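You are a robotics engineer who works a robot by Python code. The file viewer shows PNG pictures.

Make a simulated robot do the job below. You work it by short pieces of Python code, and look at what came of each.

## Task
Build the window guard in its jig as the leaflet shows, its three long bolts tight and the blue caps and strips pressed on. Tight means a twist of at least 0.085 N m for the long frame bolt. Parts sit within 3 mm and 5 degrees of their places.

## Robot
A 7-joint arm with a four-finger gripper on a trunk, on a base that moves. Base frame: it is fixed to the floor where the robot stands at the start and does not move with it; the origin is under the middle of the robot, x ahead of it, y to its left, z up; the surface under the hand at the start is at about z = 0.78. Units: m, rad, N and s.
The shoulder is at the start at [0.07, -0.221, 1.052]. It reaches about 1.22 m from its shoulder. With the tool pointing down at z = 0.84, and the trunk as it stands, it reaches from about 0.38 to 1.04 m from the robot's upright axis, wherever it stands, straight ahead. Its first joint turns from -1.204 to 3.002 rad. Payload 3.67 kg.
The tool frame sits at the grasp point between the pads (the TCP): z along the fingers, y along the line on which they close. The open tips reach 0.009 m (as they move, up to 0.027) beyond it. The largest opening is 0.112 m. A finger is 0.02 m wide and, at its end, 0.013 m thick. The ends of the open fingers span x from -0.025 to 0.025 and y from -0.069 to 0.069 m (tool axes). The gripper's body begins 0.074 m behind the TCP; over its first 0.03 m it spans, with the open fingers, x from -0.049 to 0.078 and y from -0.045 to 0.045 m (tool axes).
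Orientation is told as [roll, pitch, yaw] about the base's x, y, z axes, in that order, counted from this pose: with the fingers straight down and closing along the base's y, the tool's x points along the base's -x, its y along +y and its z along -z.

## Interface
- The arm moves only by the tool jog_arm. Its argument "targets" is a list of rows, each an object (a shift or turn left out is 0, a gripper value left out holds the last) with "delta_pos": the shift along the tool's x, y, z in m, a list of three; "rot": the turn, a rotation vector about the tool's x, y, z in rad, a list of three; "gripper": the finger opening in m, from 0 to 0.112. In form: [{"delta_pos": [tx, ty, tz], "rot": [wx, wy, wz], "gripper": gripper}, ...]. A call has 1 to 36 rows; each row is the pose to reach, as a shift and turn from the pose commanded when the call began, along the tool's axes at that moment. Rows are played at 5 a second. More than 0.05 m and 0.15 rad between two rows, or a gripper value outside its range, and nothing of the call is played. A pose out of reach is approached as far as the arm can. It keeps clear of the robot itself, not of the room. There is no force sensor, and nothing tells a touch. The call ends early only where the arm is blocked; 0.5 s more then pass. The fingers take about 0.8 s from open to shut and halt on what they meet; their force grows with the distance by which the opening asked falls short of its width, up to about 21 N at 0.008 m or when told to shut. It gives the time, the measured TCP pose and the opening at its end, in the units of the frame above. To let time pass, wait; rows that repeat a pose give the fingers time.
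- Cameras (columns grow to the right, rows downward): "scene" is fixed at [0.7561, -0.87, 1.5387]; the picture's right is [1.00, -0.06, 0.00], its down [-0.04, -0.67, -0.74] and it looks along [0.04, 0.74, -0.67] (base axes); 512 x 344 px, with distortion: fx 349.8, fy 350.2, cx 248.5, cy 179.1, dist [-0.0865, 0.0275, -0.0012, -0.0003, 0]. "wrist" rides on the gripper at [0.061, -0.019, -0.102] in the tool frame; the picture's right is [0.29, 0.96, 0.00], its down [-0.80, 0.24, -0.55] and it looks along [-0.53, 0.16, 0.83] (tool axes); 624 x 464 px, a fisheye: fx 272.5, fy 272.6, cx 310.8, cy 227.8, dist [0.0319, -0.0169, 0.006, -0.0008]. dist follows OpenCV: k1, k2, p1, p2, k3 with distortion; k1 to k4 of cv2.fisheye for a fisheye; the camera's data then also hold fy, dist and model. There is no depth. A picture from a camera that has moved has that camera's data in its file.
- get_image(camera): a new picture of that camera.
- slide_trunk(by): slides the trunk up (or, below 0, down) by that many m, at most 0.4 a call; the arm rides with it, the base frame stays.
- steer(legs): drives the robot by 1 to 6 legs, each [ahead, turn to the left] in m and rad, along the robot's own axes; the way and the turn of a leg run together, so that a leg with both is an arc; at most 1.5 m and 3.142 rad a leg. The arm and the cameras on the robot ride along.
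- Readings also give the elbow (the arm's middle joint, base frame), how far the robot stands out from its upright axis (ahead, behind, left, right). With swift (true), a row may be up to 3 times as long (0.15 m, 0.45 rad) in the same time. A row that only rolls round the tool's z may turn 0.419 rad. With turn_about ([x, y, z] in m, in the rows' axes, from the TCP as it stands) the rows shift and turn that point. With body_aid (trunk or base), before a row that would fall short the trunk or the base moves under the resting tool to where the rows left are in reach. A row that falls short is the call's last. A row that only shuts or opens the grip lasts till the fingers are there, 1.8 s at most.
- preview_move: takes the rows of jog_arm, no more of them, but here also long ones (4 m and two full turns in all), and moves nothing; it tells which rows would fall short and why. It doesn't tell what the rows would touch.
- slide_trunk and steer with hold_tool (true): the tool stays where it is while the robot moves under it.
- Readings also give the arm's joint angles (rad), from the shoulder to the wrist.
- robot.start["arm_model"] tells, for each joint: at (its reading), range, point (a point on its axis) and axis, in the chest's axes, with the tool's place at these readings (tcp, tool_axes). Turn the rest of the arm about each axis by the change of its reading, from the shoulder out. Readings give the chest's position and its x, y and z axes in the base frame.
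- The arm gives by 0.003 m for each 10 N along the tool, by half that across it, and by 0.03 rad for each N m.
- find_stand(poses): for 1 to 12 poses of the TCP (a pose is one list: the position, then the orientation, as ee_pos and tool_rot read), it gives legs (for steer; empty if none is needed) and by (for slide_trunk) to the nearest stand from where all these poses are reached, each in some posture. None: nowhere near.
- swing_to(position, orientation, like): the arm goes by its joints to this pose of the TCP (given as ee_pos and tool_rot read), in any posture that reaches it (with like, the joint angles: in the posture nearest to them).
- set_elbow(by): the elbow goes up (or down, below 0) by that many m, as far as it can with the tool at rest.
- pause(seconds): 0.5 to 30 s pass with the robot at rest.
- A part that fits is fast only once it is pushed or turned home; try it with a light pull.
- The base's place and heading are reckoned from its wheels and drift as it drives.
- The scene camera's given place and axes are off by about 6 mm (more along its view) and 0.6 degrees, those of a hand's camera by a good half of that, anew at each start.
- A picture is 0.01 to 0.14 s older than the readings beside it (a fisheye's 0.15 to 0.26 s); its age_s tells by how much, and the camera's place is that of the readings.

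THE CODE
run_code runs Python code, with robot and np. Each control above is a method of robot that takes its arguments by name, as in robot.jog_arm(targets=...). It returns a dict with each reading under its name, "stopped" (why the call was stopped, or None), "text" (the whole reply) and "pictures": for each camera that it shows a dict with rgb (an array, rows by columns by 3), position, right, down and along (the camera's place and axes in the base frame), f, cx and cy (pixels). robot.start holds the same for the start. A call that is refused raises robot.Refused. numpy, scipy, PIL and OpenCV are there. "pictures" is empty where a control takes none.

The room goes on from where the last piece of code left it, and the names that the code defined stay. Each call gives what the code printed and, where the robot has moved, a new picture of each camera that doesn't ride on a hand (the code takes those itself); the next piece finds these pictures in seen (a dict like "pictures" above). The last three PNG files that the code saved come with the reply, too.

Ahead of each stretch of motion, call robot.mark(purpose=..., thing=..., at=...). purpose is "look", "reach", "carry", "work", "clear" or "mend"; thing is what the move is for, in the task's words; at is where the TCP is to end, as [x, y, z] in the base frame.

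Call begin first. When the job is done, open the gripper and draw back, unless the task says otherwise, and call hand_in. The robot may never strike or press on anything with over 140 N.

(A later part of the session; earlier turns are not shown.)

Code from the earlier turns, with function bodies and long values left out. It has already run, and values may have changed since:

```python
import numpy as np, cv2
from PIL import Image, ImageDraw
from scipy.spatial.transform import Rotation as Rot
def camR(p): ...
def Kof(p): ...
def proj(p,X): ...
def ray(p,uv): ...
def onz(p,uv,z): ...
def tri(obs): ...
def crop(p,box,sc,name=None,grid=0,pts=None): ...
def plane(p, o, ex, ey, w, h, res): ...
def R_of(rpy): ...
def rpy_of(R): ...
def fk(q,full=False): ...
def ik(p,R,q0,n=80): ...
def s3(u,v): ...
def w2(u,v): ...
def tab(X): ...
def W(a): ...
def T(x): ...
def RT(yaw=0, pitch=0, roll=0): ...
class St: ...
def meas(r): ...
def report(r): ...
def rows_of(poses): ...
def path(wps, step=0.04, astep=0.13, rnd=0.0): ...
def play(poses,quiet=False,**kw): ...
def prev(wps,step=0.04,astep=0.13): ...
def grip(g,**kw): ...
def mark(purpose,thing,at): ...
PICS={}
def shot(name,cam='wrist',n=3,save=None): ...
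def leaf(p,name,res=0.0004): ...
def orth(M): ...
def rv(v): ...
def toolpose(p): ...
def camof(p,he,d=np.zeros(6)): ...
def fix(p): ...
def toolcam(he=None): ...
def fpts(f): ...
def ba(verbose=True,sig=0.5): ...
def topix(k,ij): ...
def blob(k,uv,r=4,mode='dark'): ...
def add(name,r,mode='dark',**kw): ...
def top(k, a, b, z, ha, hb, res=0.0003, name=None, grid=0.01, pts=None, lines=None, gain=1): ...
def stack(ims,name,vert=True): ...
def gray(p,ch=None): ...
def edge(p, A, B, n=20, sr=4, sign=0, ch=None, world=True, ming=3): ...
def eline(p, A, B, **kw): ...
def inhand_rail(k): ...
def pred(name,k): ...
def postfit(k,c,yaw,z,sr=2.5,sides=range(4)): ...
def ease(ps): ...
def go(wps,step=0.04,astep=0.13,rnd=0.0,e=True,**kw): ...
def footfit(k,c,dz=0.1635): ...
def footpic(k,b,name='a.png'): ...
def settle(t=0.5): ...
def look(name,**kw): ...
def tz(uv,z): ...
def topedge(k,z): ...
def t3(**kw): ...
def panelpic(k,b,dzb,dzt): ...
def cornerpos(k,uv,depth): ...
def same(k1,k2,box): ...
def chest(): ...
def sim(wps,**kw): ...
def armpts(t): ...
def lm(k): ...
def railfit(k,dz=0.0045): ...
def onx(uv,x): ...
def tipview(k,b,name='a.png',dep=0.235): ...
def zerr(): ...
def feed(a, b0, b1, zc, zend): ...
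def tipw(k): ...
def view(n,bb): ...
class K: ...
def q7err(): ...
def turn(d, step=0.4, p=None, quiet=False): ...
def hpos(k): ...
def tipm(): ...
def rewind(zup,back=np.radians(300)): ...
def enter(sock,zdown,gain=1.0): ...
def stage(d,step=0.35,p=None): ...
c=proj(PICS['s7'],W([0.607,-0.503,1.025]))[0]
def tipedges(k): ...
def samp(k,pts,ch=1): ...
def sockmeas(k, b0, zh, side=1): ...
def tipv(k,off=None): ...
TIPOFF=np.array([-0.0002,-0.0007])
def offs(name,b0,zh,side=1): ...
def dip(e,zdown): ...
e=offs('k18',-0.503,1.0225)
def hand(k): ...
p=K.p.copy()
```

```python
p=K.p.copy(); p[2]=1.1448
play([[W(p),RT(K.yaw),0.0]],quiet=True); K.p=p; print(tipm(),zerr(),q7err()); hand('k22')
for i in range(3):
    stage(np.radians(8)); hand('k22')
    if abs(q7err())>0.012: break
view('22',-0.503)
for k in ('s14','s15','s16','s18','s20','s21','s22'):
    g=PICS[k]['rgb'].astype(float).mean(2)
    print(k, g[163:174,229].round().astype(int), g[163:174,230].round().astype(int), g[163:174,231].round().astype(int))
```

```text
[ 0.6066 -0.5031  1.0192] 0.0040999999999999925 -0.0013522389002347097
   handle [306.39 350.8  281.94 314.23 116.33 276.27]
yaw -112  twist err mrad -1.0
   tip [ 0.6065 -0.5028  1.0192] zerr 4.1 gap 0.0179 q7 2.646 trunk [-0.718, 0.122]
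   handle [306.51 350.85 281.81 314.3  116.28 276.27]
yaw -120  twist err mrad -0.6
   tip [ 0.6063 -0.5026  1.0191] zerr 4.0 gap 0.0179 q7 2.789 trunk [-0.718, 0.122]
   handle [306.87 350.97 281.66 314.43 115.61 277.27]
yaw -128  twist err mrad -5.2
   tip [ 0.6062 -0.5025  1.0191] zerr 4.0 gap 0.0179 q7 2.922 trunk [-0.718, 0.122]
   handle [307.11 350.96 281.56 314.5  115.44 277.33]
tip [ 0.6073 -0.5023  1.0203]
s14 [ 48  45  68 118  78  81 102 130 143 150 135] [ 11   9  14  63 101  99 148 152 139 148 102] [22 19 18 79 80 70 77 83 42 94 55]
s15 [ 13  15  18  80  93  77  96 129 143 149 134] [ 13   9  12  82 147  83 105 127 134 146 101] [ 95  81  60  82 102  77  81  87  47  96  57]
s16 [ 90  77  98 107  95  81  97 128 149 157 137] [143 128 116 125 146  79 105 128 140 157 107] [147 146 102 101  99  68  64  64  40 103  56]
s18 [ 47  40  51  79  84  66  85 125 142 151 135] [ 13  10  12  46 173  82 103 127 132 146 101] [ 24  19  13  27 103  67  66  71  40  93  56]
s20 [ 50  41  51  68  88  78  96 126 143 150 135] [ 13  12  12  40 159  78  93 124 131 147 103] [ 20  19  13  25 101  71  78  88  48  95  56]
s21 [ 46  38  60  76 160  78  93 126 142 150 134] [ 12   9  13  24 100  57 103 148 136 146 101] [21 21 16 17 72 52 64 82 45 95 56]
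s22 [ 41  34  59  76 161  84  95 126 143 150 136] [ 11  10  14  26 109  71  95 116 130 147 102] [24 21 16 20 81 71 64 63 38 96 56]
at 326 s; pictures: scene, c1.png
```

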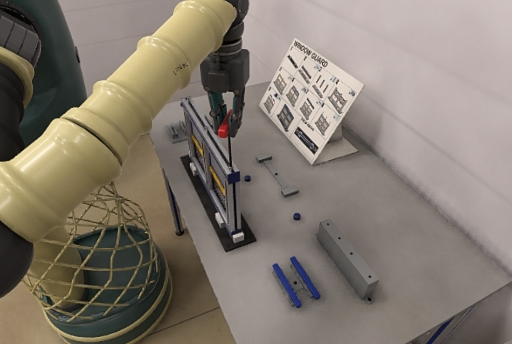

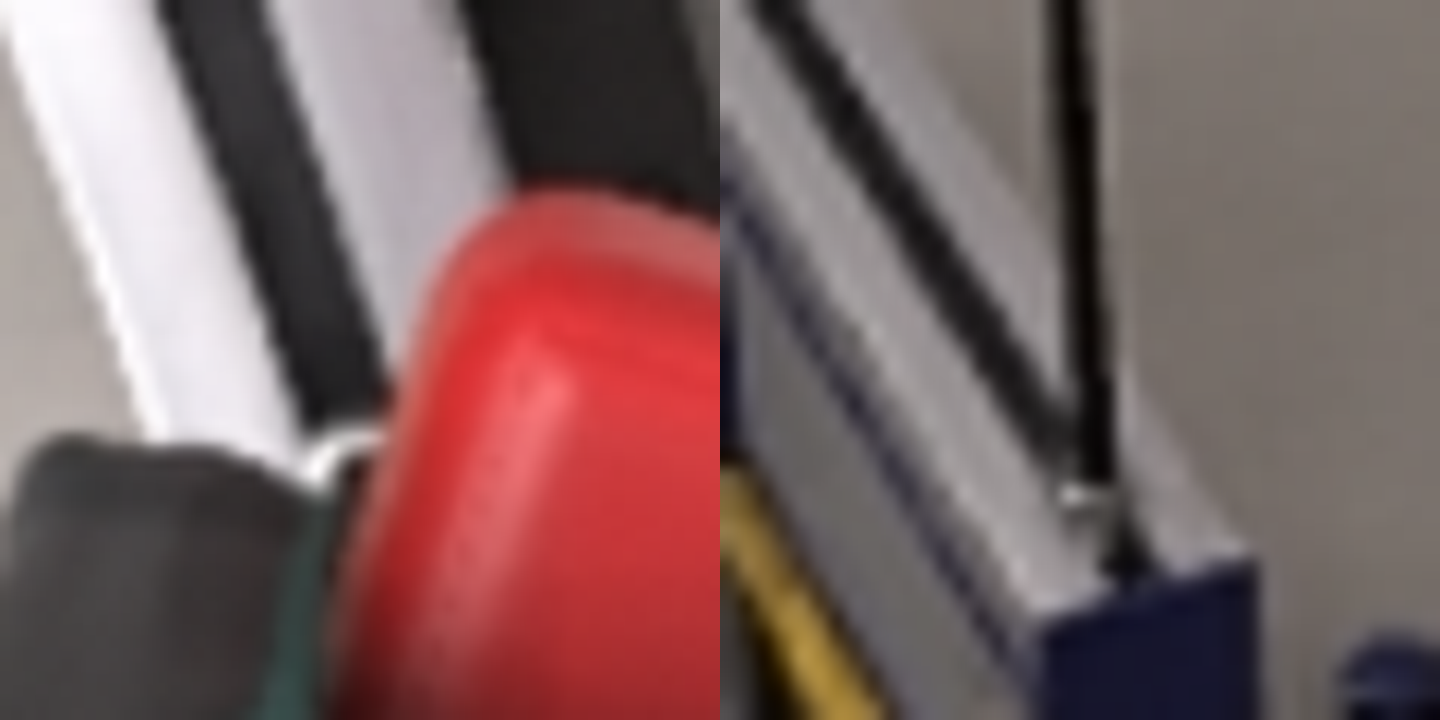

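```python
rewind(1.1548,back=np.radians(308))
e=offs('k23',-0.503,1.022)
dip(e,1.1448)
e=offs('k24',-0.503,1.022); print(hpos('k24'))
P0=K.p.copy(); off0=T(RT(K.yaw)@np.r_[TIPOFF,0])
def pc(yaw,z=None):
    p=P0+off0-T(RT(yaw)@np.r_[TIPOFF,0]); p[2]=P0[2] if z is None else z; return p
for i in range(8):
    d=np.radians(15); stage(d,step=0.14,p=pc(K.yaw-d)); hand('k25')
    if abs(q7err())>0.012: break
view('25',-0.503)
```

```text
t 329.5 stop None pos(T) [ 0.6068 -0.5028  1.1521] err mm [-1.2  0.2 -2.7] rot err mrad [-1.   1.  -2.2] gap 0.0179 q [2.445, 1.642, 0.979, 2.293, -1.422, -1.819, -2.443] trunk [-0.718, 0.122]
tip [ 0.6066 -0.5029  1.0224]
k23 sock [ 0.6074 -0.5026] tip [ 0.6065 -0.5024  1.0231] off mm [ 0.84 -0.27]
t 331.1 stop None pos(T) [ 0.6078 -0.504   1.1528] err mm [-1.1 -0.8  8. ] rot err mrad [0.  0.  2.8] gap 0.0179 q [2.443, 1.642, 0.976, 2.29, -1.428, -1.815, -2.454] trunk [-0.718, 0.122]
tip [ 0.6078 -0.504   1.0231]
k24 sock [ 0.6073 -0.5039] tip [ 0.6081 -0.5039  1.0236] off mm [-0.8  -0.01]
[307.27 351.31 281.76 315.78 116.83 278.13]
yaw 165  twist err mrad -4.6
   tip [ 0.6078 -0.5041  1.0217] zerr 6.6 gap 0.0179 q7 -2.19 trunk [-0.718, 0.122]
   handle [307.31 351.71 281.89 316.15 117.06 278.8 ]
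yaw 150  twist err mrad -2.2
   tip [ 0.608  -0.5046  1.0213] zerr 6.2 gap 0.0177 q7 -1.929 trunk [-0.718, 0.122]
   handle [307.3  352.21 282.06 316.63 116.83 279.07]
yaw 135  twist err mrad -4.0
   tip [ 0.6072 -0.5035  1.0213] zerr 6.2 gap 0.0177 q7 -1.667 trunk [-0.718, 0.122]
   handle [307.2  352.5  282.16 317.23 116.89 280.47]
yaw 120  twist err mrad -2.8
   tip [ 0.6064 -0.5045  1.021 ] zerr 5.9 gap 0.0177 q7 -1.4 trunk [-0.718, 0.122]
   handle [307.4  352.78 282.25 317.   117.44 281.13]
yaw 105  twist err mrad 0.4
   tip [ 0.6056 -0.5031  1.021 ] zerr 5.9 gap 0.0177 q7 -1.14 trunk [-0.718, 0.122]
   handle [307.44 353.06 282.61 316.61 117.67 280.67]
yaw 90  twist err mrad -2.4
   tip [ 0.6067 -0.5029  1.0208] zerr 5.7 gap 0.0177 q7 -0.881 trunk [-0.718, 0.122]
   handle [307.49 353.14 282.66 316.35 117.61 280.27]
yaw 75  twist err mrad -2.2
   tip [ 0.6066 -0.5029  1.0208] zerr 5.7 gap 0.0177 q7 -0.62 trunk [-0.718, 0.122]
   handle [307.43 353.37 282.66 315.81 117.44 280.07]
yaw 60  twist err mrad -5.0
   tip [ 0.6058 -0.5024  1.0207] zerr 5.6 gap 0.0177 q7 -0.36 trunk [-0.718, 0.122]
   handle [307.45 353.79 283.07 315.78 117.22 280.07]
tip [ 0.6067 -0.5025  1.0207]
at 338 s; pictures: scene, c1.png
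```

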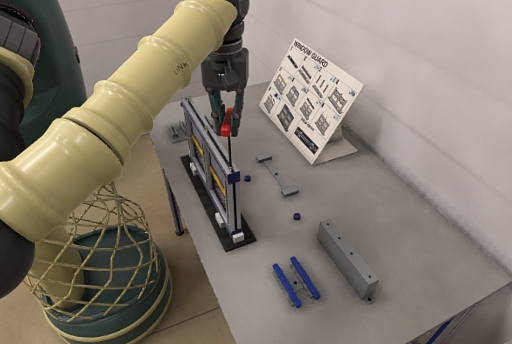

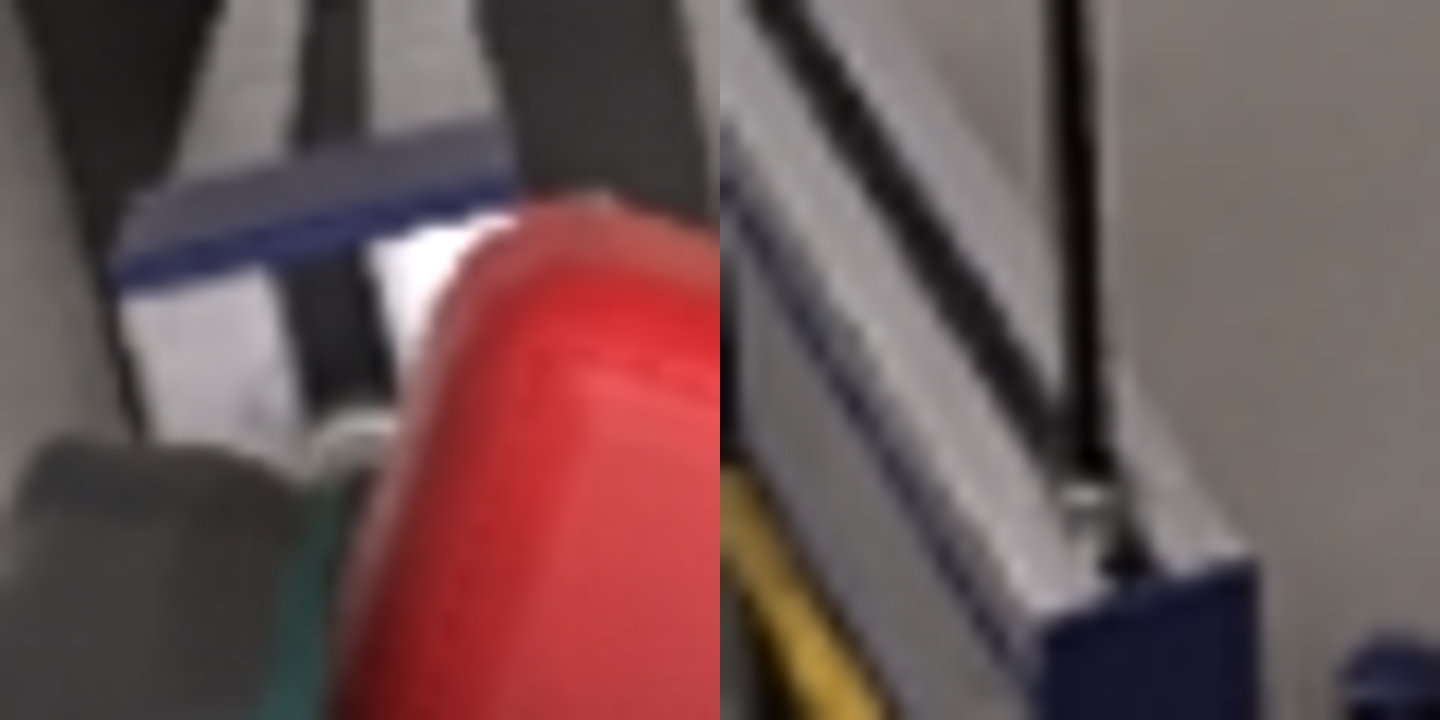

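```python
shot('k25',n=8); shot('s25','scene',16)
ims=[]
for k in ('k7','k12','k18','k20','k22','k23','k24','k25'):
    im=crop(PICS[k],(300,128,320,146),18); ImageDraw.Draw(im).text((4,4),k,fill=(0,255,0)); ims.append(im)
a=stack(ims[:4],'a.png',vert=False); b=stack(ims[4:],'b.png',vert=False)
stack([Image.open('a.png'),Image.open('b.png')],'c1.png')
print(proj(PICS['k25'],W(tipv('k25'))))
ims=[crop(PICS[k],(int(c[0])-7,int(c[1])-8,int(c[0])+8,int(c[1])+10),16) for k in ('s15','s16','s18','s20','s22','s25')]
stack(ims,'c2.png',vert=False)
for L in St.log[-16:]:
    print(T(L[0]).round(4), T(np.array(L[3]['ee_pos'])).round(4), L[3]['chest position'], L[3]['clock'])
```

```text
[[309.3958 138.5139]]
[ 0.608  -0.5029  1.1468] [ 0.6062 -0.5031  1.1503] [0.1434, 0.0253, 1.2699] 322.8
[ 0.608  -0.5029  1.1468] [ 0.6075 -0.5029  1.1498] [0.1434, 0.0253, 1.2699] 323.5
[ 0.608  -0.5029  1.1448] [ 0.6062 -0.5031  1.1489] [0.1432, 0.0254, 1.27] 324.0
[ 0.608  -0.5029  1.1448] [ 0.6061 -0.5033  1.1489] [0.1431, 0.0256, 1.2699] 324.6
[ 0.608  -0.5029  1.1448] [ 0.6062 -0.5025  1.1488] [0.1432, 0.0256, 1.2699] 325.2
[ 0.608  -0.5029  1.1448] [ 0.6058 -0.5029  1.1488] [0.1433, 0.0256, 1.2699] 325.8
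[ 0.608  -0.5029  1.1548] [ 0.6068 -0.5028  1.1521] [0.1438, 0.0258, 1.2719] 329.5
[ 0.6088 -0.5032  1.1448] [ 0.6078 -0.504   1.1528] [0.1422, 0.0264, 1.271] 331.1
[ 0.6087 -0.5032  1.1448] [ 0.6076 -0.504   1.1514] [0.1424, 0.0265, 1.2707] 332.4
[ 0.6085 -0.5032  1.1448] [ 0.6073 -0.504   1.151 ] [0.142, 0.0265, 1.2708] 333.2
[ 0.6083 -0.5031  1.1448] [ 0.6069 -0.5032  1.151 ] [0.1421, 0.0266, 1.2708] 334.0
[ 0.6081 -0.503   1.1448] [ 0.6062 -0.5038  1.1507] [0.1421, 0.0266, 1.2708] 334.7
[ 0.608  -0.5029  1.1448] [ 0.6056 -0.5026  1.1507] [0.1422, 0.0265, 1.2708] 335.5
[ 0.6079 -0.5027  1.1448] [ 0.6061 -0.5027  1.1505] [0.1423, 0.0262, 1.2707] 336.3
[ 0.6079 -0.5025  1.1448] [ 0.6062 -0.5025  1.1505] [0.1424, 0.0264, 1.2708] 337.2
[ 0.6079 -0.5023  1.1448] [ 0.6058 -0.5024  1.1504] [0.1425, 0.0264, 1.2708] 338.1
at 338 s; pictures: b.png, c1.png, c2.png
```

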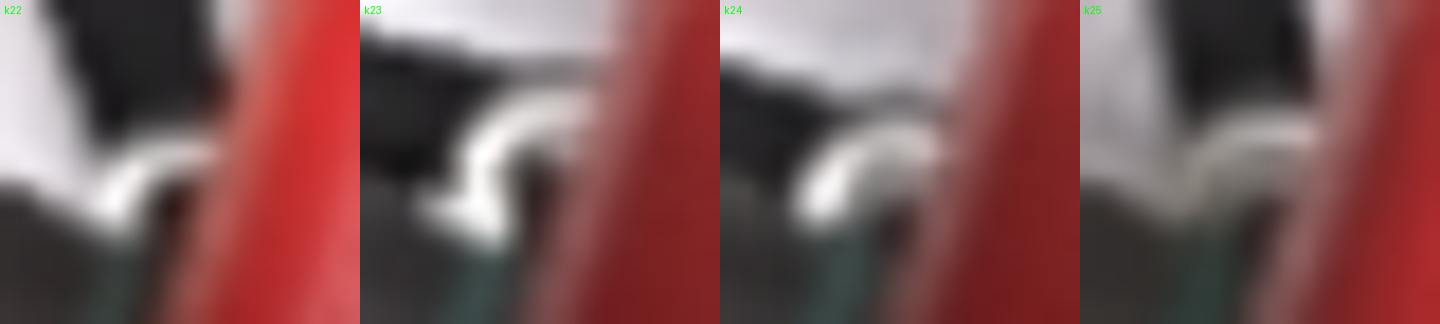

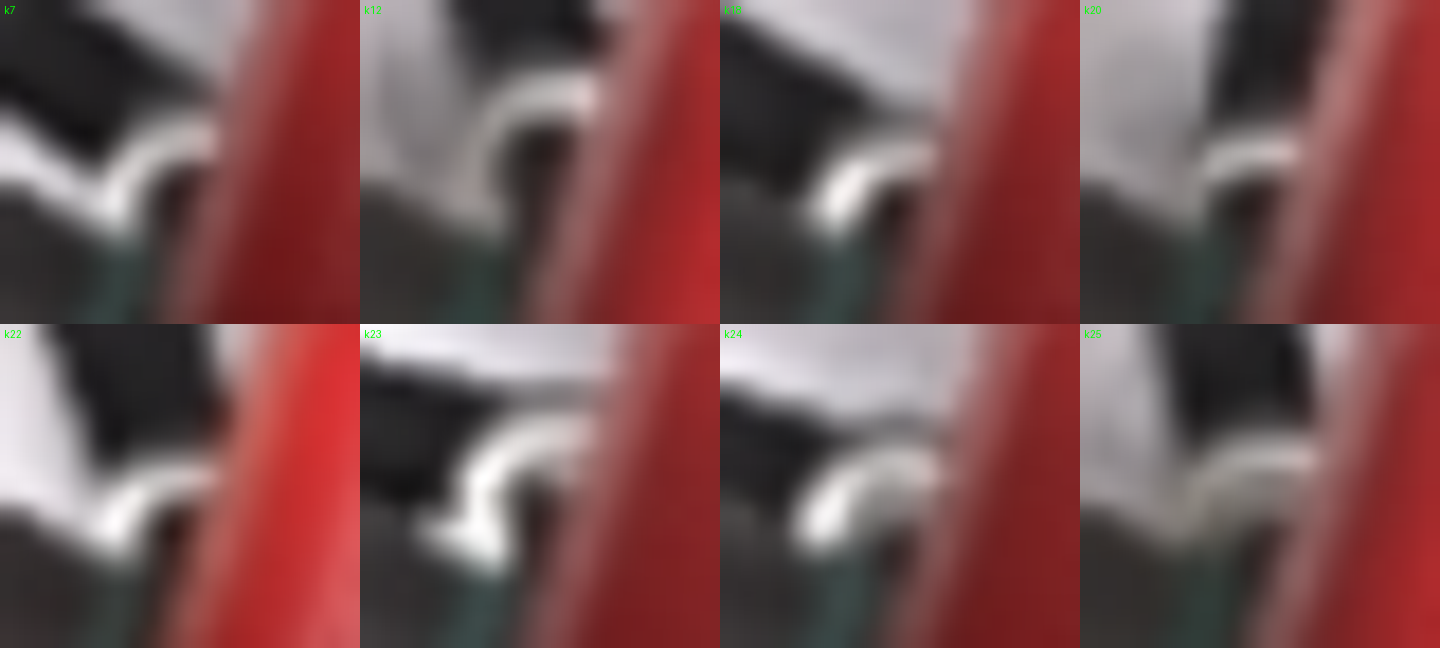

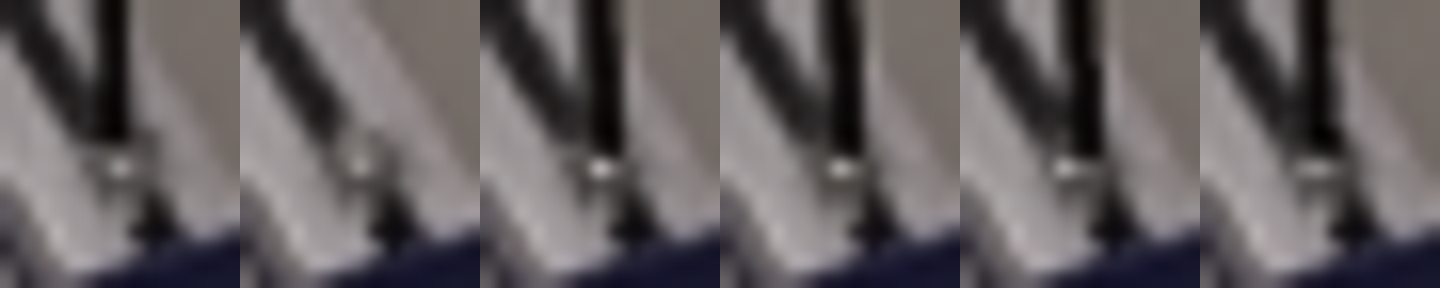

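```python
mark('mend','hex key',[0.608,-0.503,1.162])
K.p[:2]=[0.6082,-0.5028]
rewind(1.162,back=np.radians(200)-K.yaw)
e=offs('k26',-0.503,1.0228); print(hpos('k26'),tipedges('k26'),tipedges('k6'))
shot('s26','scene',12)
ims=[]
for k in ('k6','k17','k26'):
    im=crop(PICS[k],(298,124,322,148),20); ImageDraw.Draw(im).text((4,4),k,fill=(0,255,0)); ims.append(im)
stack(ims,'c1.png',vert=False)
ims=[crop(PICS[k],(int(c[0])-7,int(c[1])-8,int(c[0])+8,int(c[1])+10),20) for k in ('s6','s16','s26')]
stack(ims,'c2.png',vert=False)
```

```text
t 340.4 stop None pos(T) [ 0.6046 -0.5031  1.1623] err mm [-3.6 -0.3  0.3] rot err mrad [ 2.2 -0.3  0.5] gap 0.0177 q [2.468, 1.641, 0.977, 2.29, -1.408, -1.831, -2.803] trunk [-0.718, 0.122]
tip [ 0.6046 -0.5028  1.0326]
k26 sock [ 0.6067 -0.5023] tip [ 0.6059 -0.5024  1.0326] off mm [0.74 0.04]
[307.45 352.53 282.06 316.46 117.5  280.67] [136.88 137.48 308.38 308.6 ] [136.48 136.11 305.75 306.28]
at 341 s; pictures: scene, c1.png, c2.png
```

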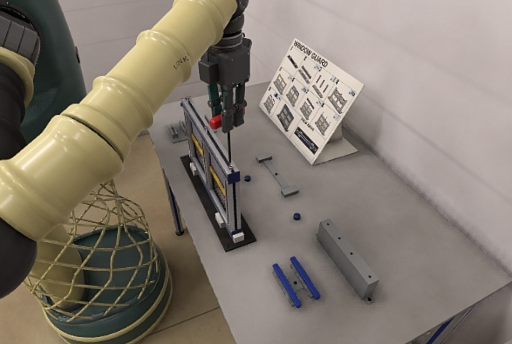

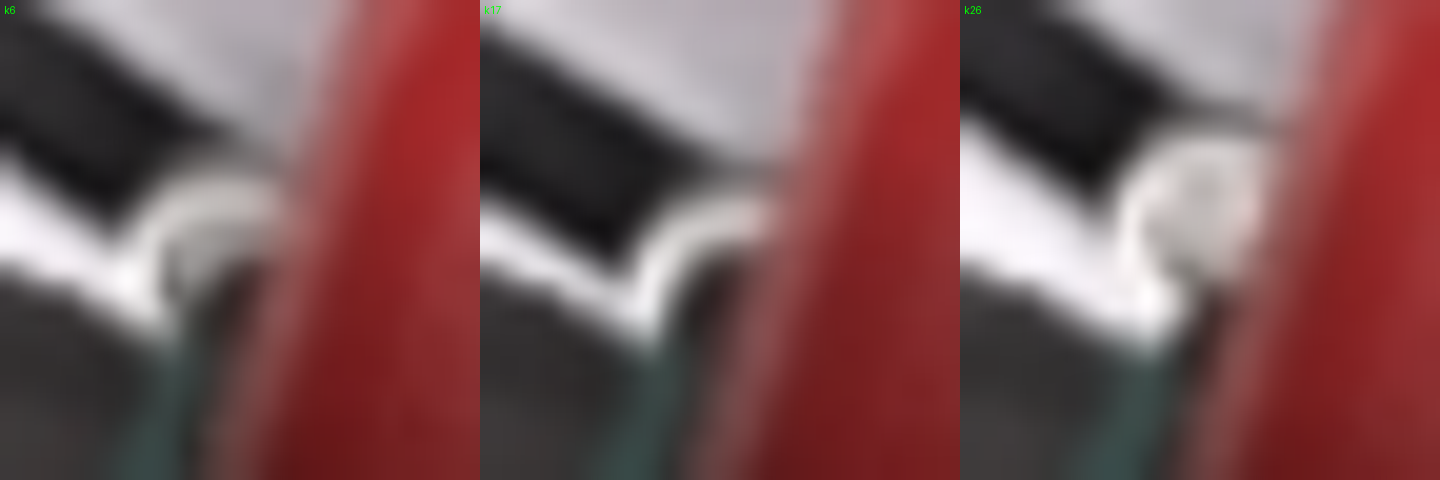

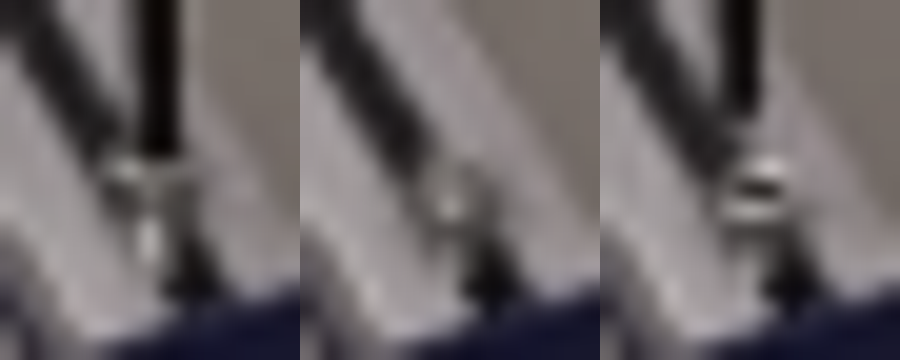

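```python
shot('k26',n=16); shot('s26','scene',16)
for k in ('k5','k16','k17','k26'):
    print(k); print(PICS[k]['rgb'][134:146,304:315,0].astype(int))
def shaftx(k,rows):
    g=PICS[k]['rgb'].astype(float).mean(2); out=[]
    for y in rows:
        v=g[y,224:236]; m=v.argmin(); w=np.clip(min(v[max(m-3,0)],v[min(m+3,11)])-v,0,None); w[:max(m-3,0)]=0; w[m+4:]=0
        out.append((w*np.arange(224,236)).sum()/w.sum())
    return np.round(out,2)
for k in ('s6','s7','s13','s18','s20','s22','s25','s26'): print(k,shaftx(k,(138,141,144,147,150,153,156,159,161)))
ims=[]
for k in ('k5','k16','k17','k26'):
    p=dict(PICS[k]); p['rgb']=np.repeat(p['rgb'][...,:1],3,2)
    im=crop(p,(298,124,322,152),15); ImageDraw.Draw(im).text((4,4),k,fill=(0,255,0)); ims.append(im)
stack(ims,'c1.png',vert=False)
```

```text
k5
[[228 223 220 216 221 229 238 227 180 155 147]
 [238 231 222 220 223 226 230 221 171 152 144]
 [233 239 236 233 217 197 187 182 147 142 138]
 [194 223 245 240 181 118  97 115 130 137 133]
 [173 189 211 211 128  65  71 113 135 133 126]
 [146 169 176 159  91  55  83 125 139 128 122]
 [ 98 121 128 114  73  61  89 124 132 122 117]
 [ 62  74  85  81  65  72  98 121 124 116 115]
 [ 49  55  64  63  61  82 107 121 117 112 113]
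 [ 46  53  59  54  62  87 111 118 112 108 111]
 [ 47  53  58  50  66  92 109 113 105 105 108]
 [ 54  58  55  49  75  98 106 104  98 101 104]]
k16
[[231 231 231 225 229 232 232 227 202 167 158]
 [227 226 225 225 231 234 236 226 181 156 150]
 [230 224 220 225 220 216 219 214 172 152 142]
 [241 233 226 218 176 145 141 151 141 144 138]
 [234 244 234 174 106  71  81 109 129 139 132]
 [170 214 216 122  60  52  78 114 134 134 125]
 [101 137 146  81  49  56  86 124 137 129 120]
 [ 62  77  86  63  54  63  90 124 135 124 117]
 [ 51  57  64  62  58  70  96 122 129 119 114]
 [ 47  53  61  62  59  78 104 120 121 114 113]
 [ 49  53  60  58  63  87 111 120 113 110 111]
 [ 52  57  57  54  65  90 112 117 107 106 109]]
k17
[[ 29  31  61 120 154 177 190 191 171 157 153]
 [ 22  51 118 187 205 200 194 190 165 153 147]
 [ 40  93 192 219 178 137 121 131 136 142 138]
 [106 139 234 205 124  73  74 104 128 141 135]
 [188 200 238 156  76  48  69 105 129 136 128]
 [180 220 225 116  49  49  77 114 132 131 121]
 [113 154 170  86  45  59  87 121 134 125 117]
 [ 58  84 102  65  52  65  93 122 132 121 114]
 [ 45  51  63  58  56  73  99 122 126 116 112]
 [ 45  50  58  59  57  80 108 120 118 111 111]
 [ 46  51  56  56  59  85 111 119 110 107 110]
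 [ 50  55  56  53  64  89 110 115 105 104 108]]
k26
[[120 142 237 215 202 193 193 208 213 164 146]
 [181 184 242 189 182 188 193 202 192 153 143]
 [219 224 248 203 169 170 183 185 163 141 137]
 [237 237 246 226 156 133 155 165 153 142 135]
 [242 241 240 249 205 132 101 119 132 139 134]
 [204 236 239 247 206 126  74  96 126 135 130]
 [123 157 182 201 146  83  69 106 130 132 126]
 [ 64  83 108 126  84  54  75 118 135 130 123]
 [ 51  56  65  70  56  55  85 124 136 127 122]
 [ 50  54  60  60  56  68  97 126 133 123 119]
 [ 50  54  60  60  59  82 110 126 125 117 116]
 [ 54  58  60  59  58  84 112 122 116 110 111]]
s6 [229.15 229.26 229.36 229.62 229.85 229.99 230.15 230.33 230.51]
s7 [228.5  228.81 229.02 229.16 229.31 229.58 229.86 230.01 230.37]
s13 [229.09 229.17 229.32 229.51 229.67 229.89 229.99 230.18 230.43]
s18 [228.88 229.01 229.15 229.25 229.4  229.71 229.92 230.07 230.4 ]
s20 [228.93 229.07 229.18 229.31 229.51 229.72 229.95 230.12 230.44]
s22 [228.6  228.89 229.02 229.19 229.33 229.65 229.84 230.01 230.43]
s25 [228.68 228.84 229.02 229.1  229.21 229.38 229.64 229.82 229.89]
s26 [228.27 228.49 228.67 228.87 228.98 229.16 229.43 229.55 229.61]
at 341 s; pictures: c1.png
```

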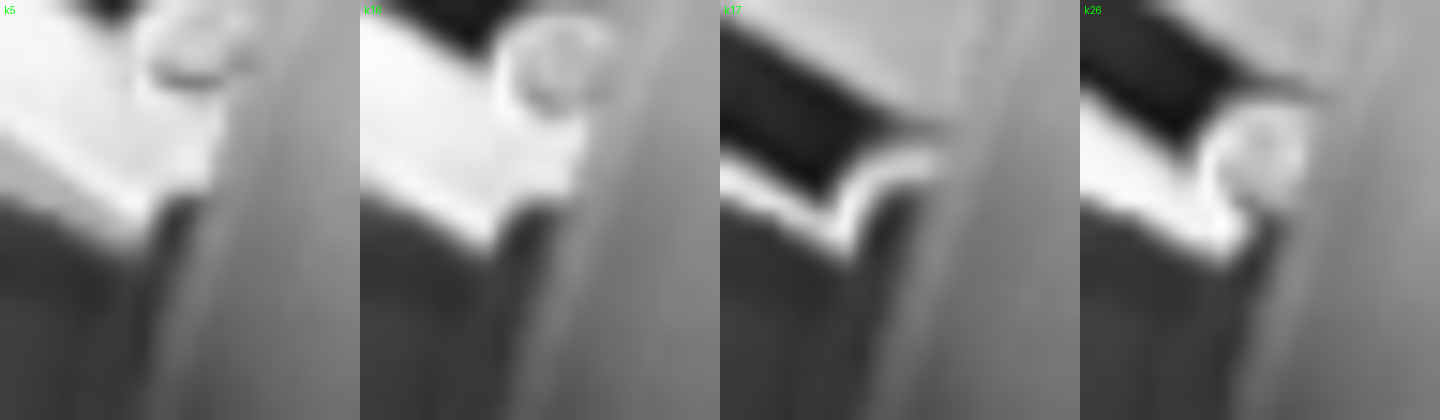

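```python
TIPOFF=np.array([-0.0010,0.00045]); KD=0.1275
mark('work','right long bolt',[0.608,-0.502,1.143])
def sceneoff(k,tiprow=166,ref=230.47):
    rows=np.array([138,141,144,147,150,153,156]); x=shaftx(k,rows); f=np.polyfit(rows,x,1)
    return (ref-np.polyval(f,tiprow))*1.89
def check(n,b0=-0.503,zh=1.023):
    e=offs('k'+n,b0,zh); shot('k'+n,n=8); shot('s'+n,'scene',8)
    print('scene off mm',sceneoff('s'+n),'wrist same dir',1000*(e@[0.934,-0.356]),'z',meas(St.last)[0][2],'handle',hpos('k'+n))
    ims=[]
    for k in ('k7','k17','k'+n):
        im=crop(PICS[k],(298,124,322,148),20); ImageDraw.Draw(im).text((4,4),k,fill=(0,255,0)); ims.append(im)
    stack(ims,'c1.png',vert=False); return e
p=K.p+[0.0004,0.0012,0]; q=p.copy(); q[2]=1.1538
play([[W(p-[0,0,0.003]),RT(K.yaw),0.0],[W(q),RT(K.yaw),0.0]]); K.p=q
e=check('27')
```

```text
t 341.8 stop None pos(T) [ 0.606  -0.5016  1.1535] err mm [-2.6 -0.  -0.3] rot err mrad [ 1.6 -1.5 -2.5] gap 0.0177 q [2.459, 1.644, 0.967, 2.297, -1.422, -1.819, -2.796] trunk [-0.718, 0.122]
k27 sock [ 0.607 -0.502] tip [ 0.6056 -0.5016  1.0262] off mm [ 1.37 -0.36]
scene off mm 1.747800000000114 wrist same dir 1.4054471837406703 z 1.1535 handle [307.43 352.5  282.06 316.44 117.56 280.67]
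at 342 s; pictures: scene, c1.png
```

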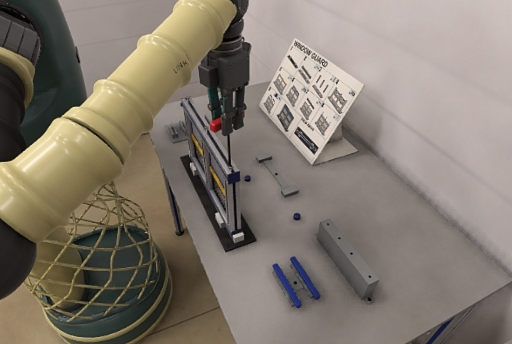

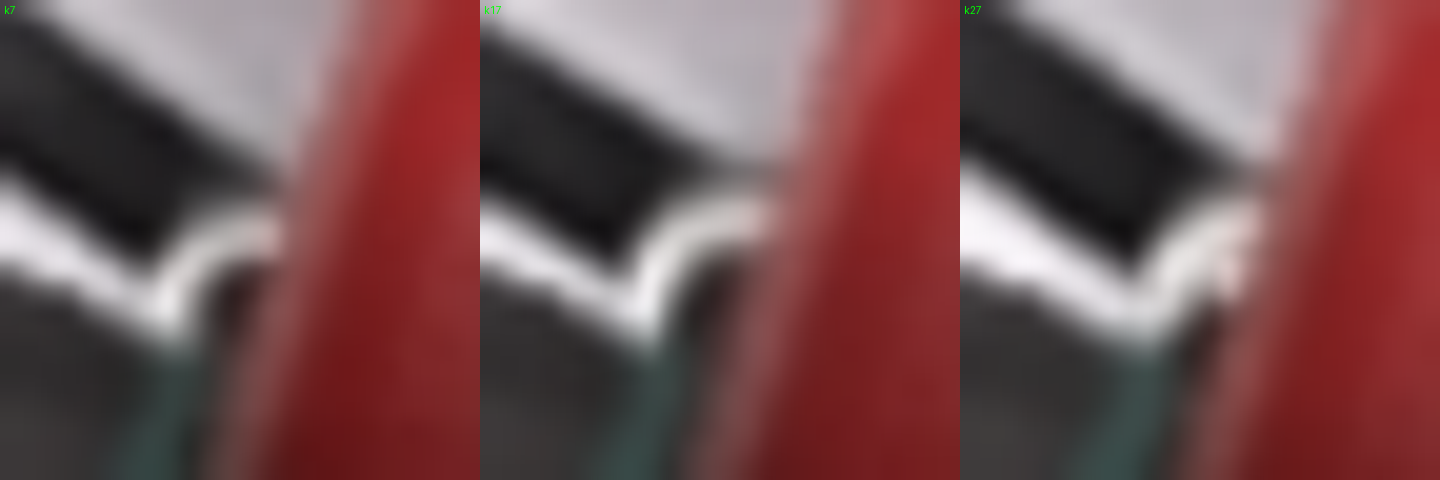

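```python
p=K.p+[0.0017,0.0002,-0.0005]
play([[W(p),RT(K.yaw),0.0]]); K.p=p
e=check('28')
```

```text
t 343.0 stop None pos(T) [ 0.6073 -0.5004  1.1536] err mm [-3.   1.   0.3] rot err mrad [ 1.6 -1.5 -2.5] gap 0.0177 q [2.457, 1.639, 0.965, 2.293, -1.422, -1.813, -2.798] trunk [-0.718, 0.122]
k28 sock [ 0.6071 -0.5024] tip [ 0.6082 -0.502   1.0272] off mm [-1.17 -0.39]
scene off mm -0.17797500000005298 wrist same dir -0.9535845943847434 z 1.1539 handle [307.4  352.49 282.07 316.44 117.56 280.73]
at 343 s; pictures: scene, c1.png
```

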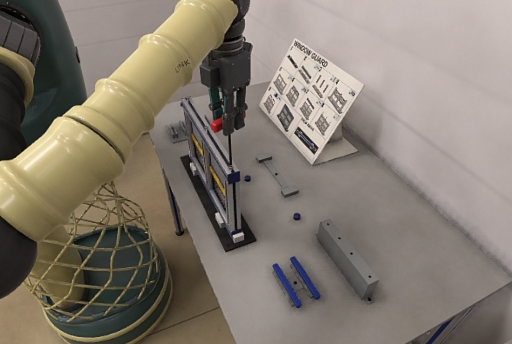

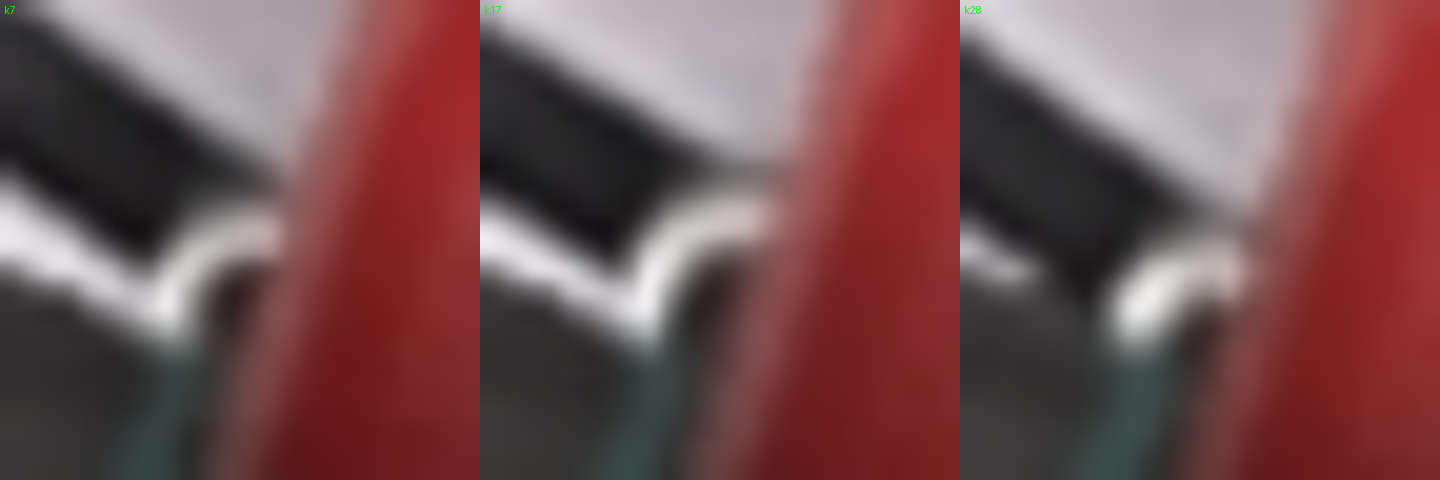

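```python
p=K.p+[-0.0004,0.0001,0]
rows=[]
for z in (1.1515,1.1495,1.1475,1.146):
    q=p.copy(); q[2]=z; rows.append([W(q),RT(K.yaw),0.0])
play(rows); K.p=q
e=check('29')
```

```text
t 344.4 stop None pos(T) [ 0.6081 -0.5017  1.1489] err mm [-1.8 -0.4  2.9] rot err mrad [-1.6  1.5 -2.5] gap 0.0177 q [2.452, 1.637, 0.958, 2.293, -1.433, -1.81, -2.798] trunk [-0.718, 0.122]
k29 sock [ 0.6076 -0.5023] tip [ 0.6082 -0.5028  1.0215] off mm [-0.54  0.47]
scene off mm -0.07537499999992377 wrist same dir -0.6749996598338605 z 1.1489 handle [307.41 352.45 282.04 316.46 117.61 280.73]
at 345 s; pictures: scene, c1.png
```

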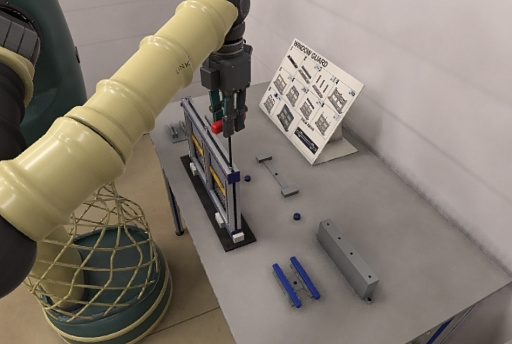

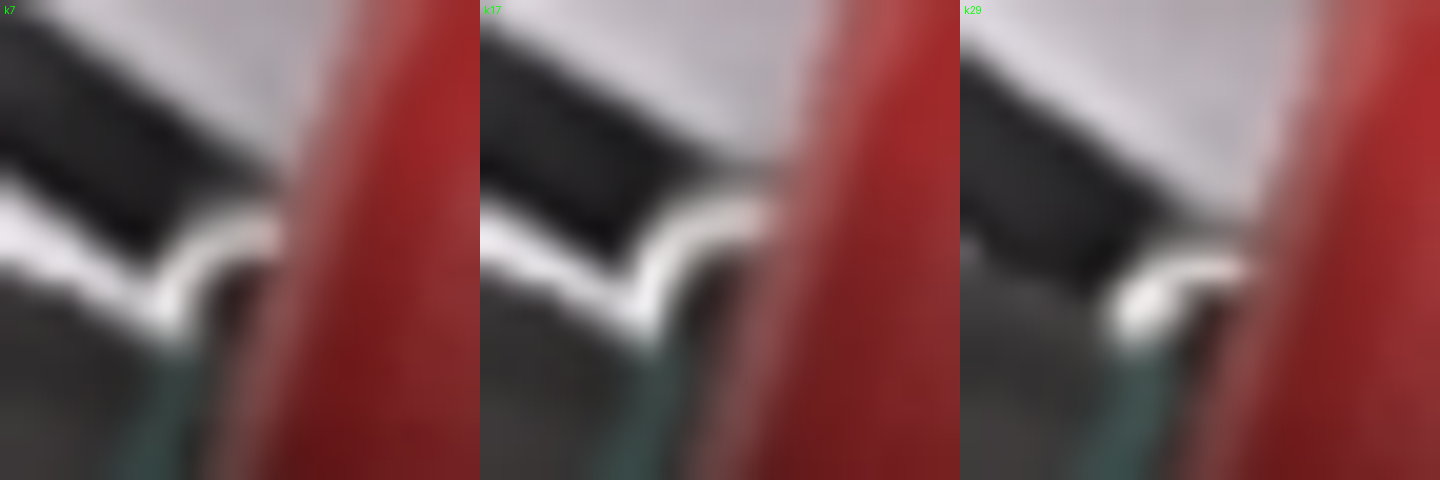

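```python
P0=K.p.copy(); off0=T(RT(K.yaw)@np.r_[TIPOFF,0])
def st2(deg,z=None,step=0.14,pic=True):
    d=np.radians(deg); q0=St.last['joint angles'][6]
    r=turn(d,step=step,p=pc(K.yaw-d,z),quiet=True) if False else None
    n=int(np.ceil(abs(d)/step)); z0=K.p[2]; z1=z0 if z is None else z
    rows=[[W(pc(K.yaw-d*(i+1)/n,z0+(z1-z0)*(i+1)/n)),RT(K.yaw-d*(i+1)/n),0.0] for i in range(n)]
    r=play(rows,quiet=True); K.yaw-=d; K.p=pc(K.yaw,z1)
    h=None
    if pic: shot('kk',n=3); h=hpos('kk')
    t,R=toolpose(PICS['kk']) if pic else (None,None)
    tw2=Rot.from_matrix(St.R.T@R).as_rotvec()[2]*1000 if pic else 0
    print('yaw %.0f z %.4f zerr %.1f tip'%(np.degrees(K.yaw),meas(r)[0][2],zerr()*1000),tipm()[:2],'twist %.1f %.1f'%(q7err()*1000,tw2),'q7+yaw %.3f'%(r['joint angles'][6]+K.yaw),'gap',r['finger_gap'],h)
    return r
for i in range(7):
    st2(12,z=1.145)
    if abs(q7err())>0.012: break
view('30',-0.503)
```

```text
yaw 188 z 1.1488 zerr 3.8 tip [ 0.6083 -0.5016] twist -5.0 -5.0 q7+yaw 0.686 gap 0.0177 [307.53 352.42 282.03 316.64 117.61 280.67]
yaw 176 z 1.1472 zerr 2.2 tip [ 0.6086 -0.5025] twist -0.4 -0.5 q7+yaw 0.688 gap 0.0177 [307.39 352.47 282.15 316.67 117.56 280.53]
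yaw 164 z 1.1491 zerr 4.1 tip [ 0.6083 -0.5029] twist -0.8 -1.1 q7+yaw 0.684 gap 0.0177 [307.29 352.63 282.2  316.91 117.56 280.87]
yaw 152 z 1.1491 zerr 4.1 tip [ 0.6085 -0.5033] twist -1.1 -0.6 q7+yaw 0.686 gap 0.0177 [307.46 352.91 282.31 317.26 117.17 281.07]
yaw 140 z 1.1485 zerr 3.5 tip [ 0.609  -0.5033] twist -0.5 -0.9 q7+yaw 0.682 gap 0.0177 [307.4  353.14 282.24 317.69 117.22 281.27]
yaw 128 z 1.1472 zerr 2.2 tip [ 0.6091 -0.5031] twist -3.0 -2.8 q7+yaw 0.686 gap 0.0177 [307.31 353.12 282.24 317.6  117.33 282.2 ]
yaw 116 z 1.1483 zerr 3.3 tip [ 0.609  -0.5046] twist -2.4 -1.1 q7+yaw 0.683 gap 0.0177 [307.63 353.2  282.47 317.34 117.61 281.33]
tip [ 0.6097 -0.505   1.0208]
at 350 s; pictures: scene, c1.png
```

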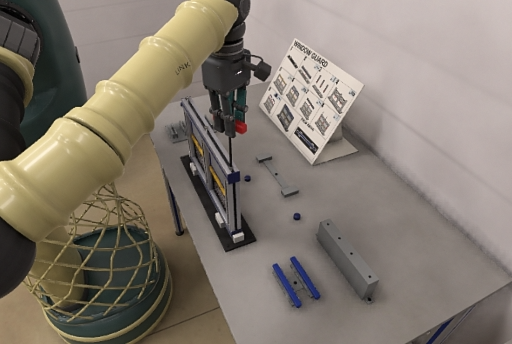

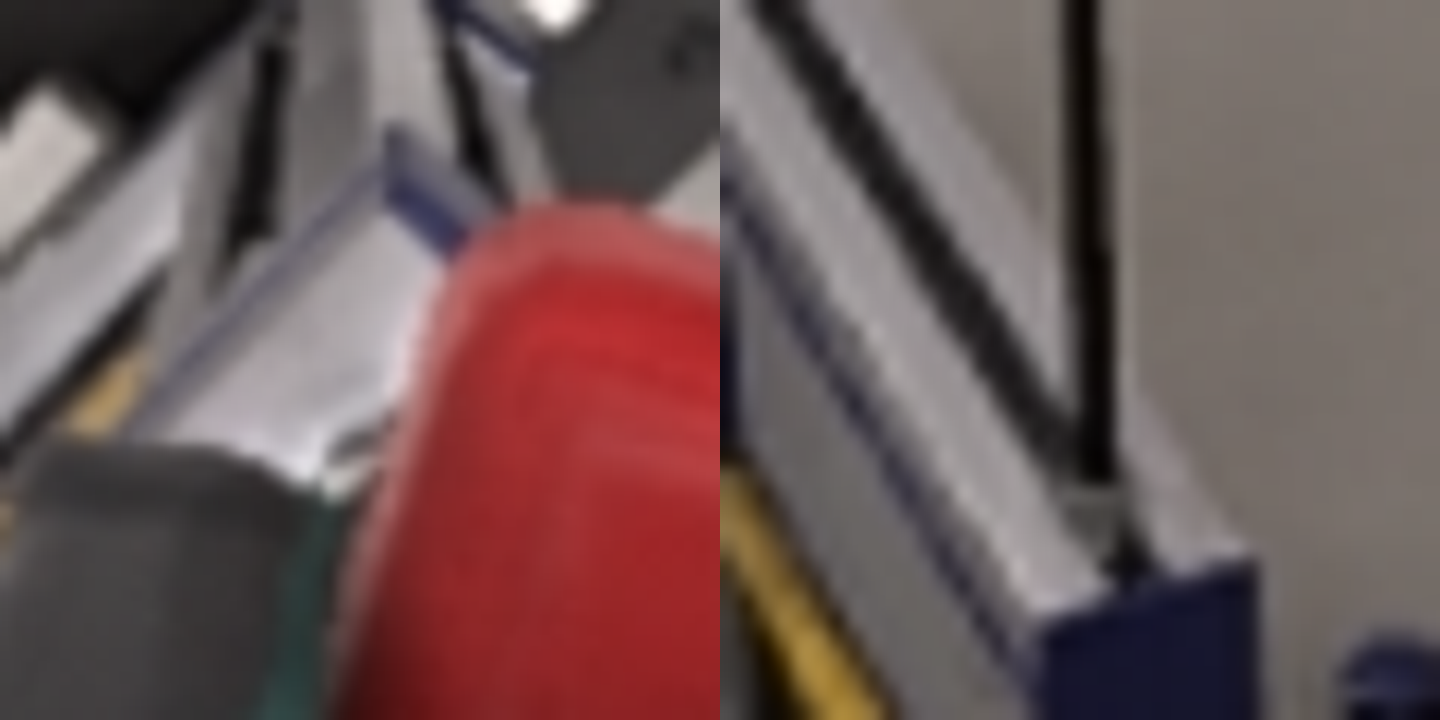

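```python
P0[:2]+=[-0.0007,0.0009]
st2(-9,z=1.1445)
st2(0.01,z=1.1395)
for i in range(8):
    st2(4)
    if q7err()<-0.012 or meas(St.last)[0][2]>1.1485: break
view('31',-0.503)
```

```text
yaw 125 z 1.1483 zerr 3.8 tip [ 0.6085 -0.5027] twist 1.7 1.7 q7+yaw 0.690 gap 0.0177 [307.29 353.13 282.3  317.32 117.39 282.13]
yaw 125 z 1.1475 zerr 8.0 tip [ 0.6078 -0.5019] twist 0.5 1.2 q7+yaw 0.685 gap 0.0177 [307.38 353.33 282.24 317.32 117.72 282.2 ]
yaw 121 z 1.1460 zerr 6.5 tip [ 0.6085 -0.503 ] twist -3.3 -2.9 q7+yaw 0.684 gap 0.0177 [307.45 354.6  282.36 318.34 118.61 283.33]
yaw 117 z 1.1460 zerr 6.5 tip [ 0.6086 -0.5031] twist -5.1 -5.0 q7+yaw 0.682 gap 0.0177 [307.47 354.71 282.69 318.67 118.61 283.13]
yaw 113 z 1.1460 zerr 6.5 tip [ 0.6089 -0.5032] twist -4.0 -3.8 q7+yaw 0.680 gap 0.0177 [307.41 354.7  282.66 318.62 118.78 283.53]
yaw 109 z 1.1458 zerr 6.3 tip [ 0.6088 -0.5027] twist 3.2 3.1 q7+yaw 0.691 gap 0.0177 [307.52 354.98 282.82 318.26 118.89 283.27]
yaw 105 z 1.1455 zerr 6.0 tip [ 0.6087 -0.5019] twist 1.4 0.6 q7+yaw 0.687 gap 0.0177 [307.56 354.98 282.88 318.01 118.94 283.47]
yaw 101 z 1.1457 zerr 6.2 tip [ 0.6072 -0.5025] twist -3.4 -3.6 q7+yaw 0.683 gap 0.0177 [307.65 355.6  282.98 317.85 119.33 283.27]
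yaw 97 z 1.1457 zerr 6.2 tip [ 0.6064 -0.5023] twist -7.2 -7.4 q7+yaw 0.681 gap 0.0177 [307.68 355.77 283.04 317.78 119.44 283.33]
yaw 93 z 1.1456 zerr 6.1 tip [ 0.606  -0.5024] twist -7.0 -6.6 q7+yaw 0.682 gap 0.0177 [307.59 355.96 283.05 318.08 119.39 283.33]
tip [ 0.6065 -0.5026  1.0182]
at 356 s; pictures: scene, c1.png
```

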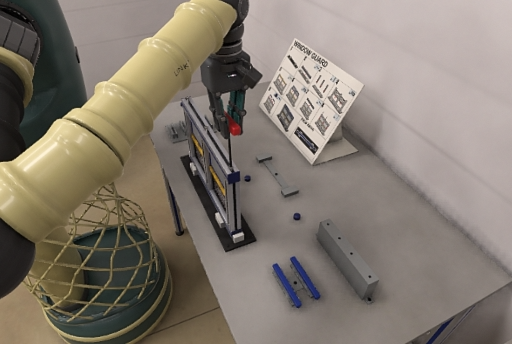

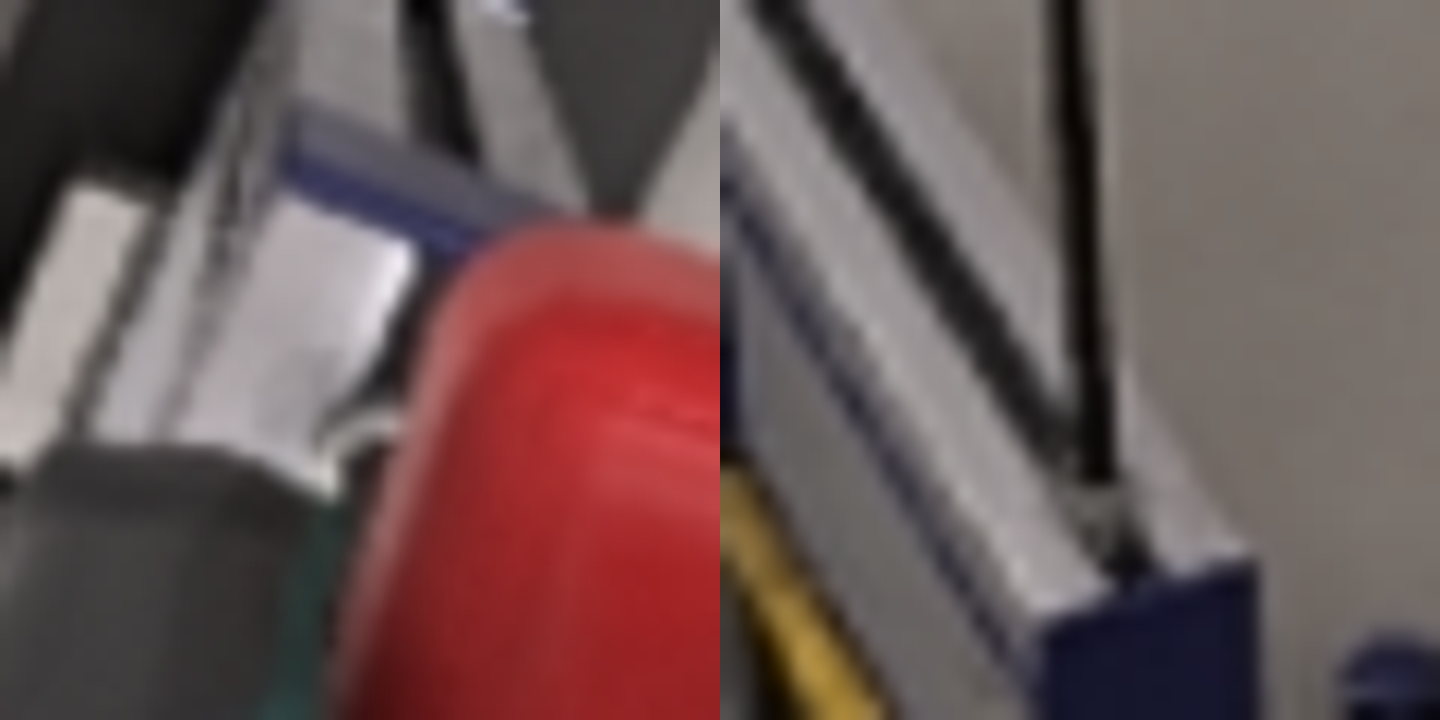

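```python
for i in range(10):
    st2(6)
    if q7err()<-0.012 or meas(St.last)[0][2]>1.1465: break
view('32',-0.503)
```

```text
yaw 87 z 1.1456 zerr 6.1 tip [ 0.6063 -0.5024] twist -4.7 -4.5 q7+yaw 0.684 gap 0.0177 [307.78 355.9  283.   317.78 119.56 283.13]
yaw 81 z 1.1456 zerr 6.1 tip [ 0.6062 -0.5022] twist 0.5 1.0 q7+yaw 0.688 gap 0.0177 [307.66 355.92 282.92 317.88 119.5  282.8 ]
yaw 75 z 1.1459 zerr 6.4 tip [ 0.6066 -0.5012] twist -0.2 0.3 q7+yaw 0.688 gap 0.0177 [307.88 356.13 282.95 317.92 119.22 283.  ]
yaw 69 z 1.1452 zerr 5.7 tip [ 0.6072 -0.5009] twist 1.1 1.9 q7+yaw 0.689 gap 0.0177 [307.86 356.17 283.04 317.69 119.06 283.13]
yaw 63 z 1.1451 zerr 5.6 tip [ 0.607  -0.5008] twist 0.4 0.1 q7+yaw 0.687 gap 0.0177 [307.86 356.35 283.27 317.71 119.33 283.07]
yaw 57 z 1.1451 zerr 5.6 tip [ 0.6071 -0.5008] twist -5.3 -4.2 q7+yaw 0.683 gap 0.0177 [307.97 356.43 283.64 317.52 119.61 283.07]
yaw 51 z 1.1451 zerr 5.6 tip [ 0.6071 -0.501 ] twist 0.9 0.1 q7+yaw 0.686 gap 0.0177 [307.96 356.5  283.61 317.05 119.56 283.07]
yaw 45 z 1.1432 zerr 3.7 tip [ 0.6068 -0.5014] twist 1.2 0.5 q7+yaw 0.684 gap 0.0177 [308.1  356.98 283.7  317.34 119.83 283.07]
yaw 39 z 1.1432 zerr 3.7 tip [ 0.6067 -0.5014] twist 0.5 0.3 q7+yaw 0.686 gap 0.0177 [307.93 356.83 283.67 317.35 119.72 283.  ]
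yaw 33 z 1.1441 zerr 4.6 tip [ 0.6076 -0.5025] twist -7.2 -6.0 q7+yaw 0.679 gap 0.0177 [307.95 356.48 283.58 317.72 119.56 283.  ]
tip [ 0.6079 -0.5024  1.0158]
at 362 s; pictures: scene, c1.png
```

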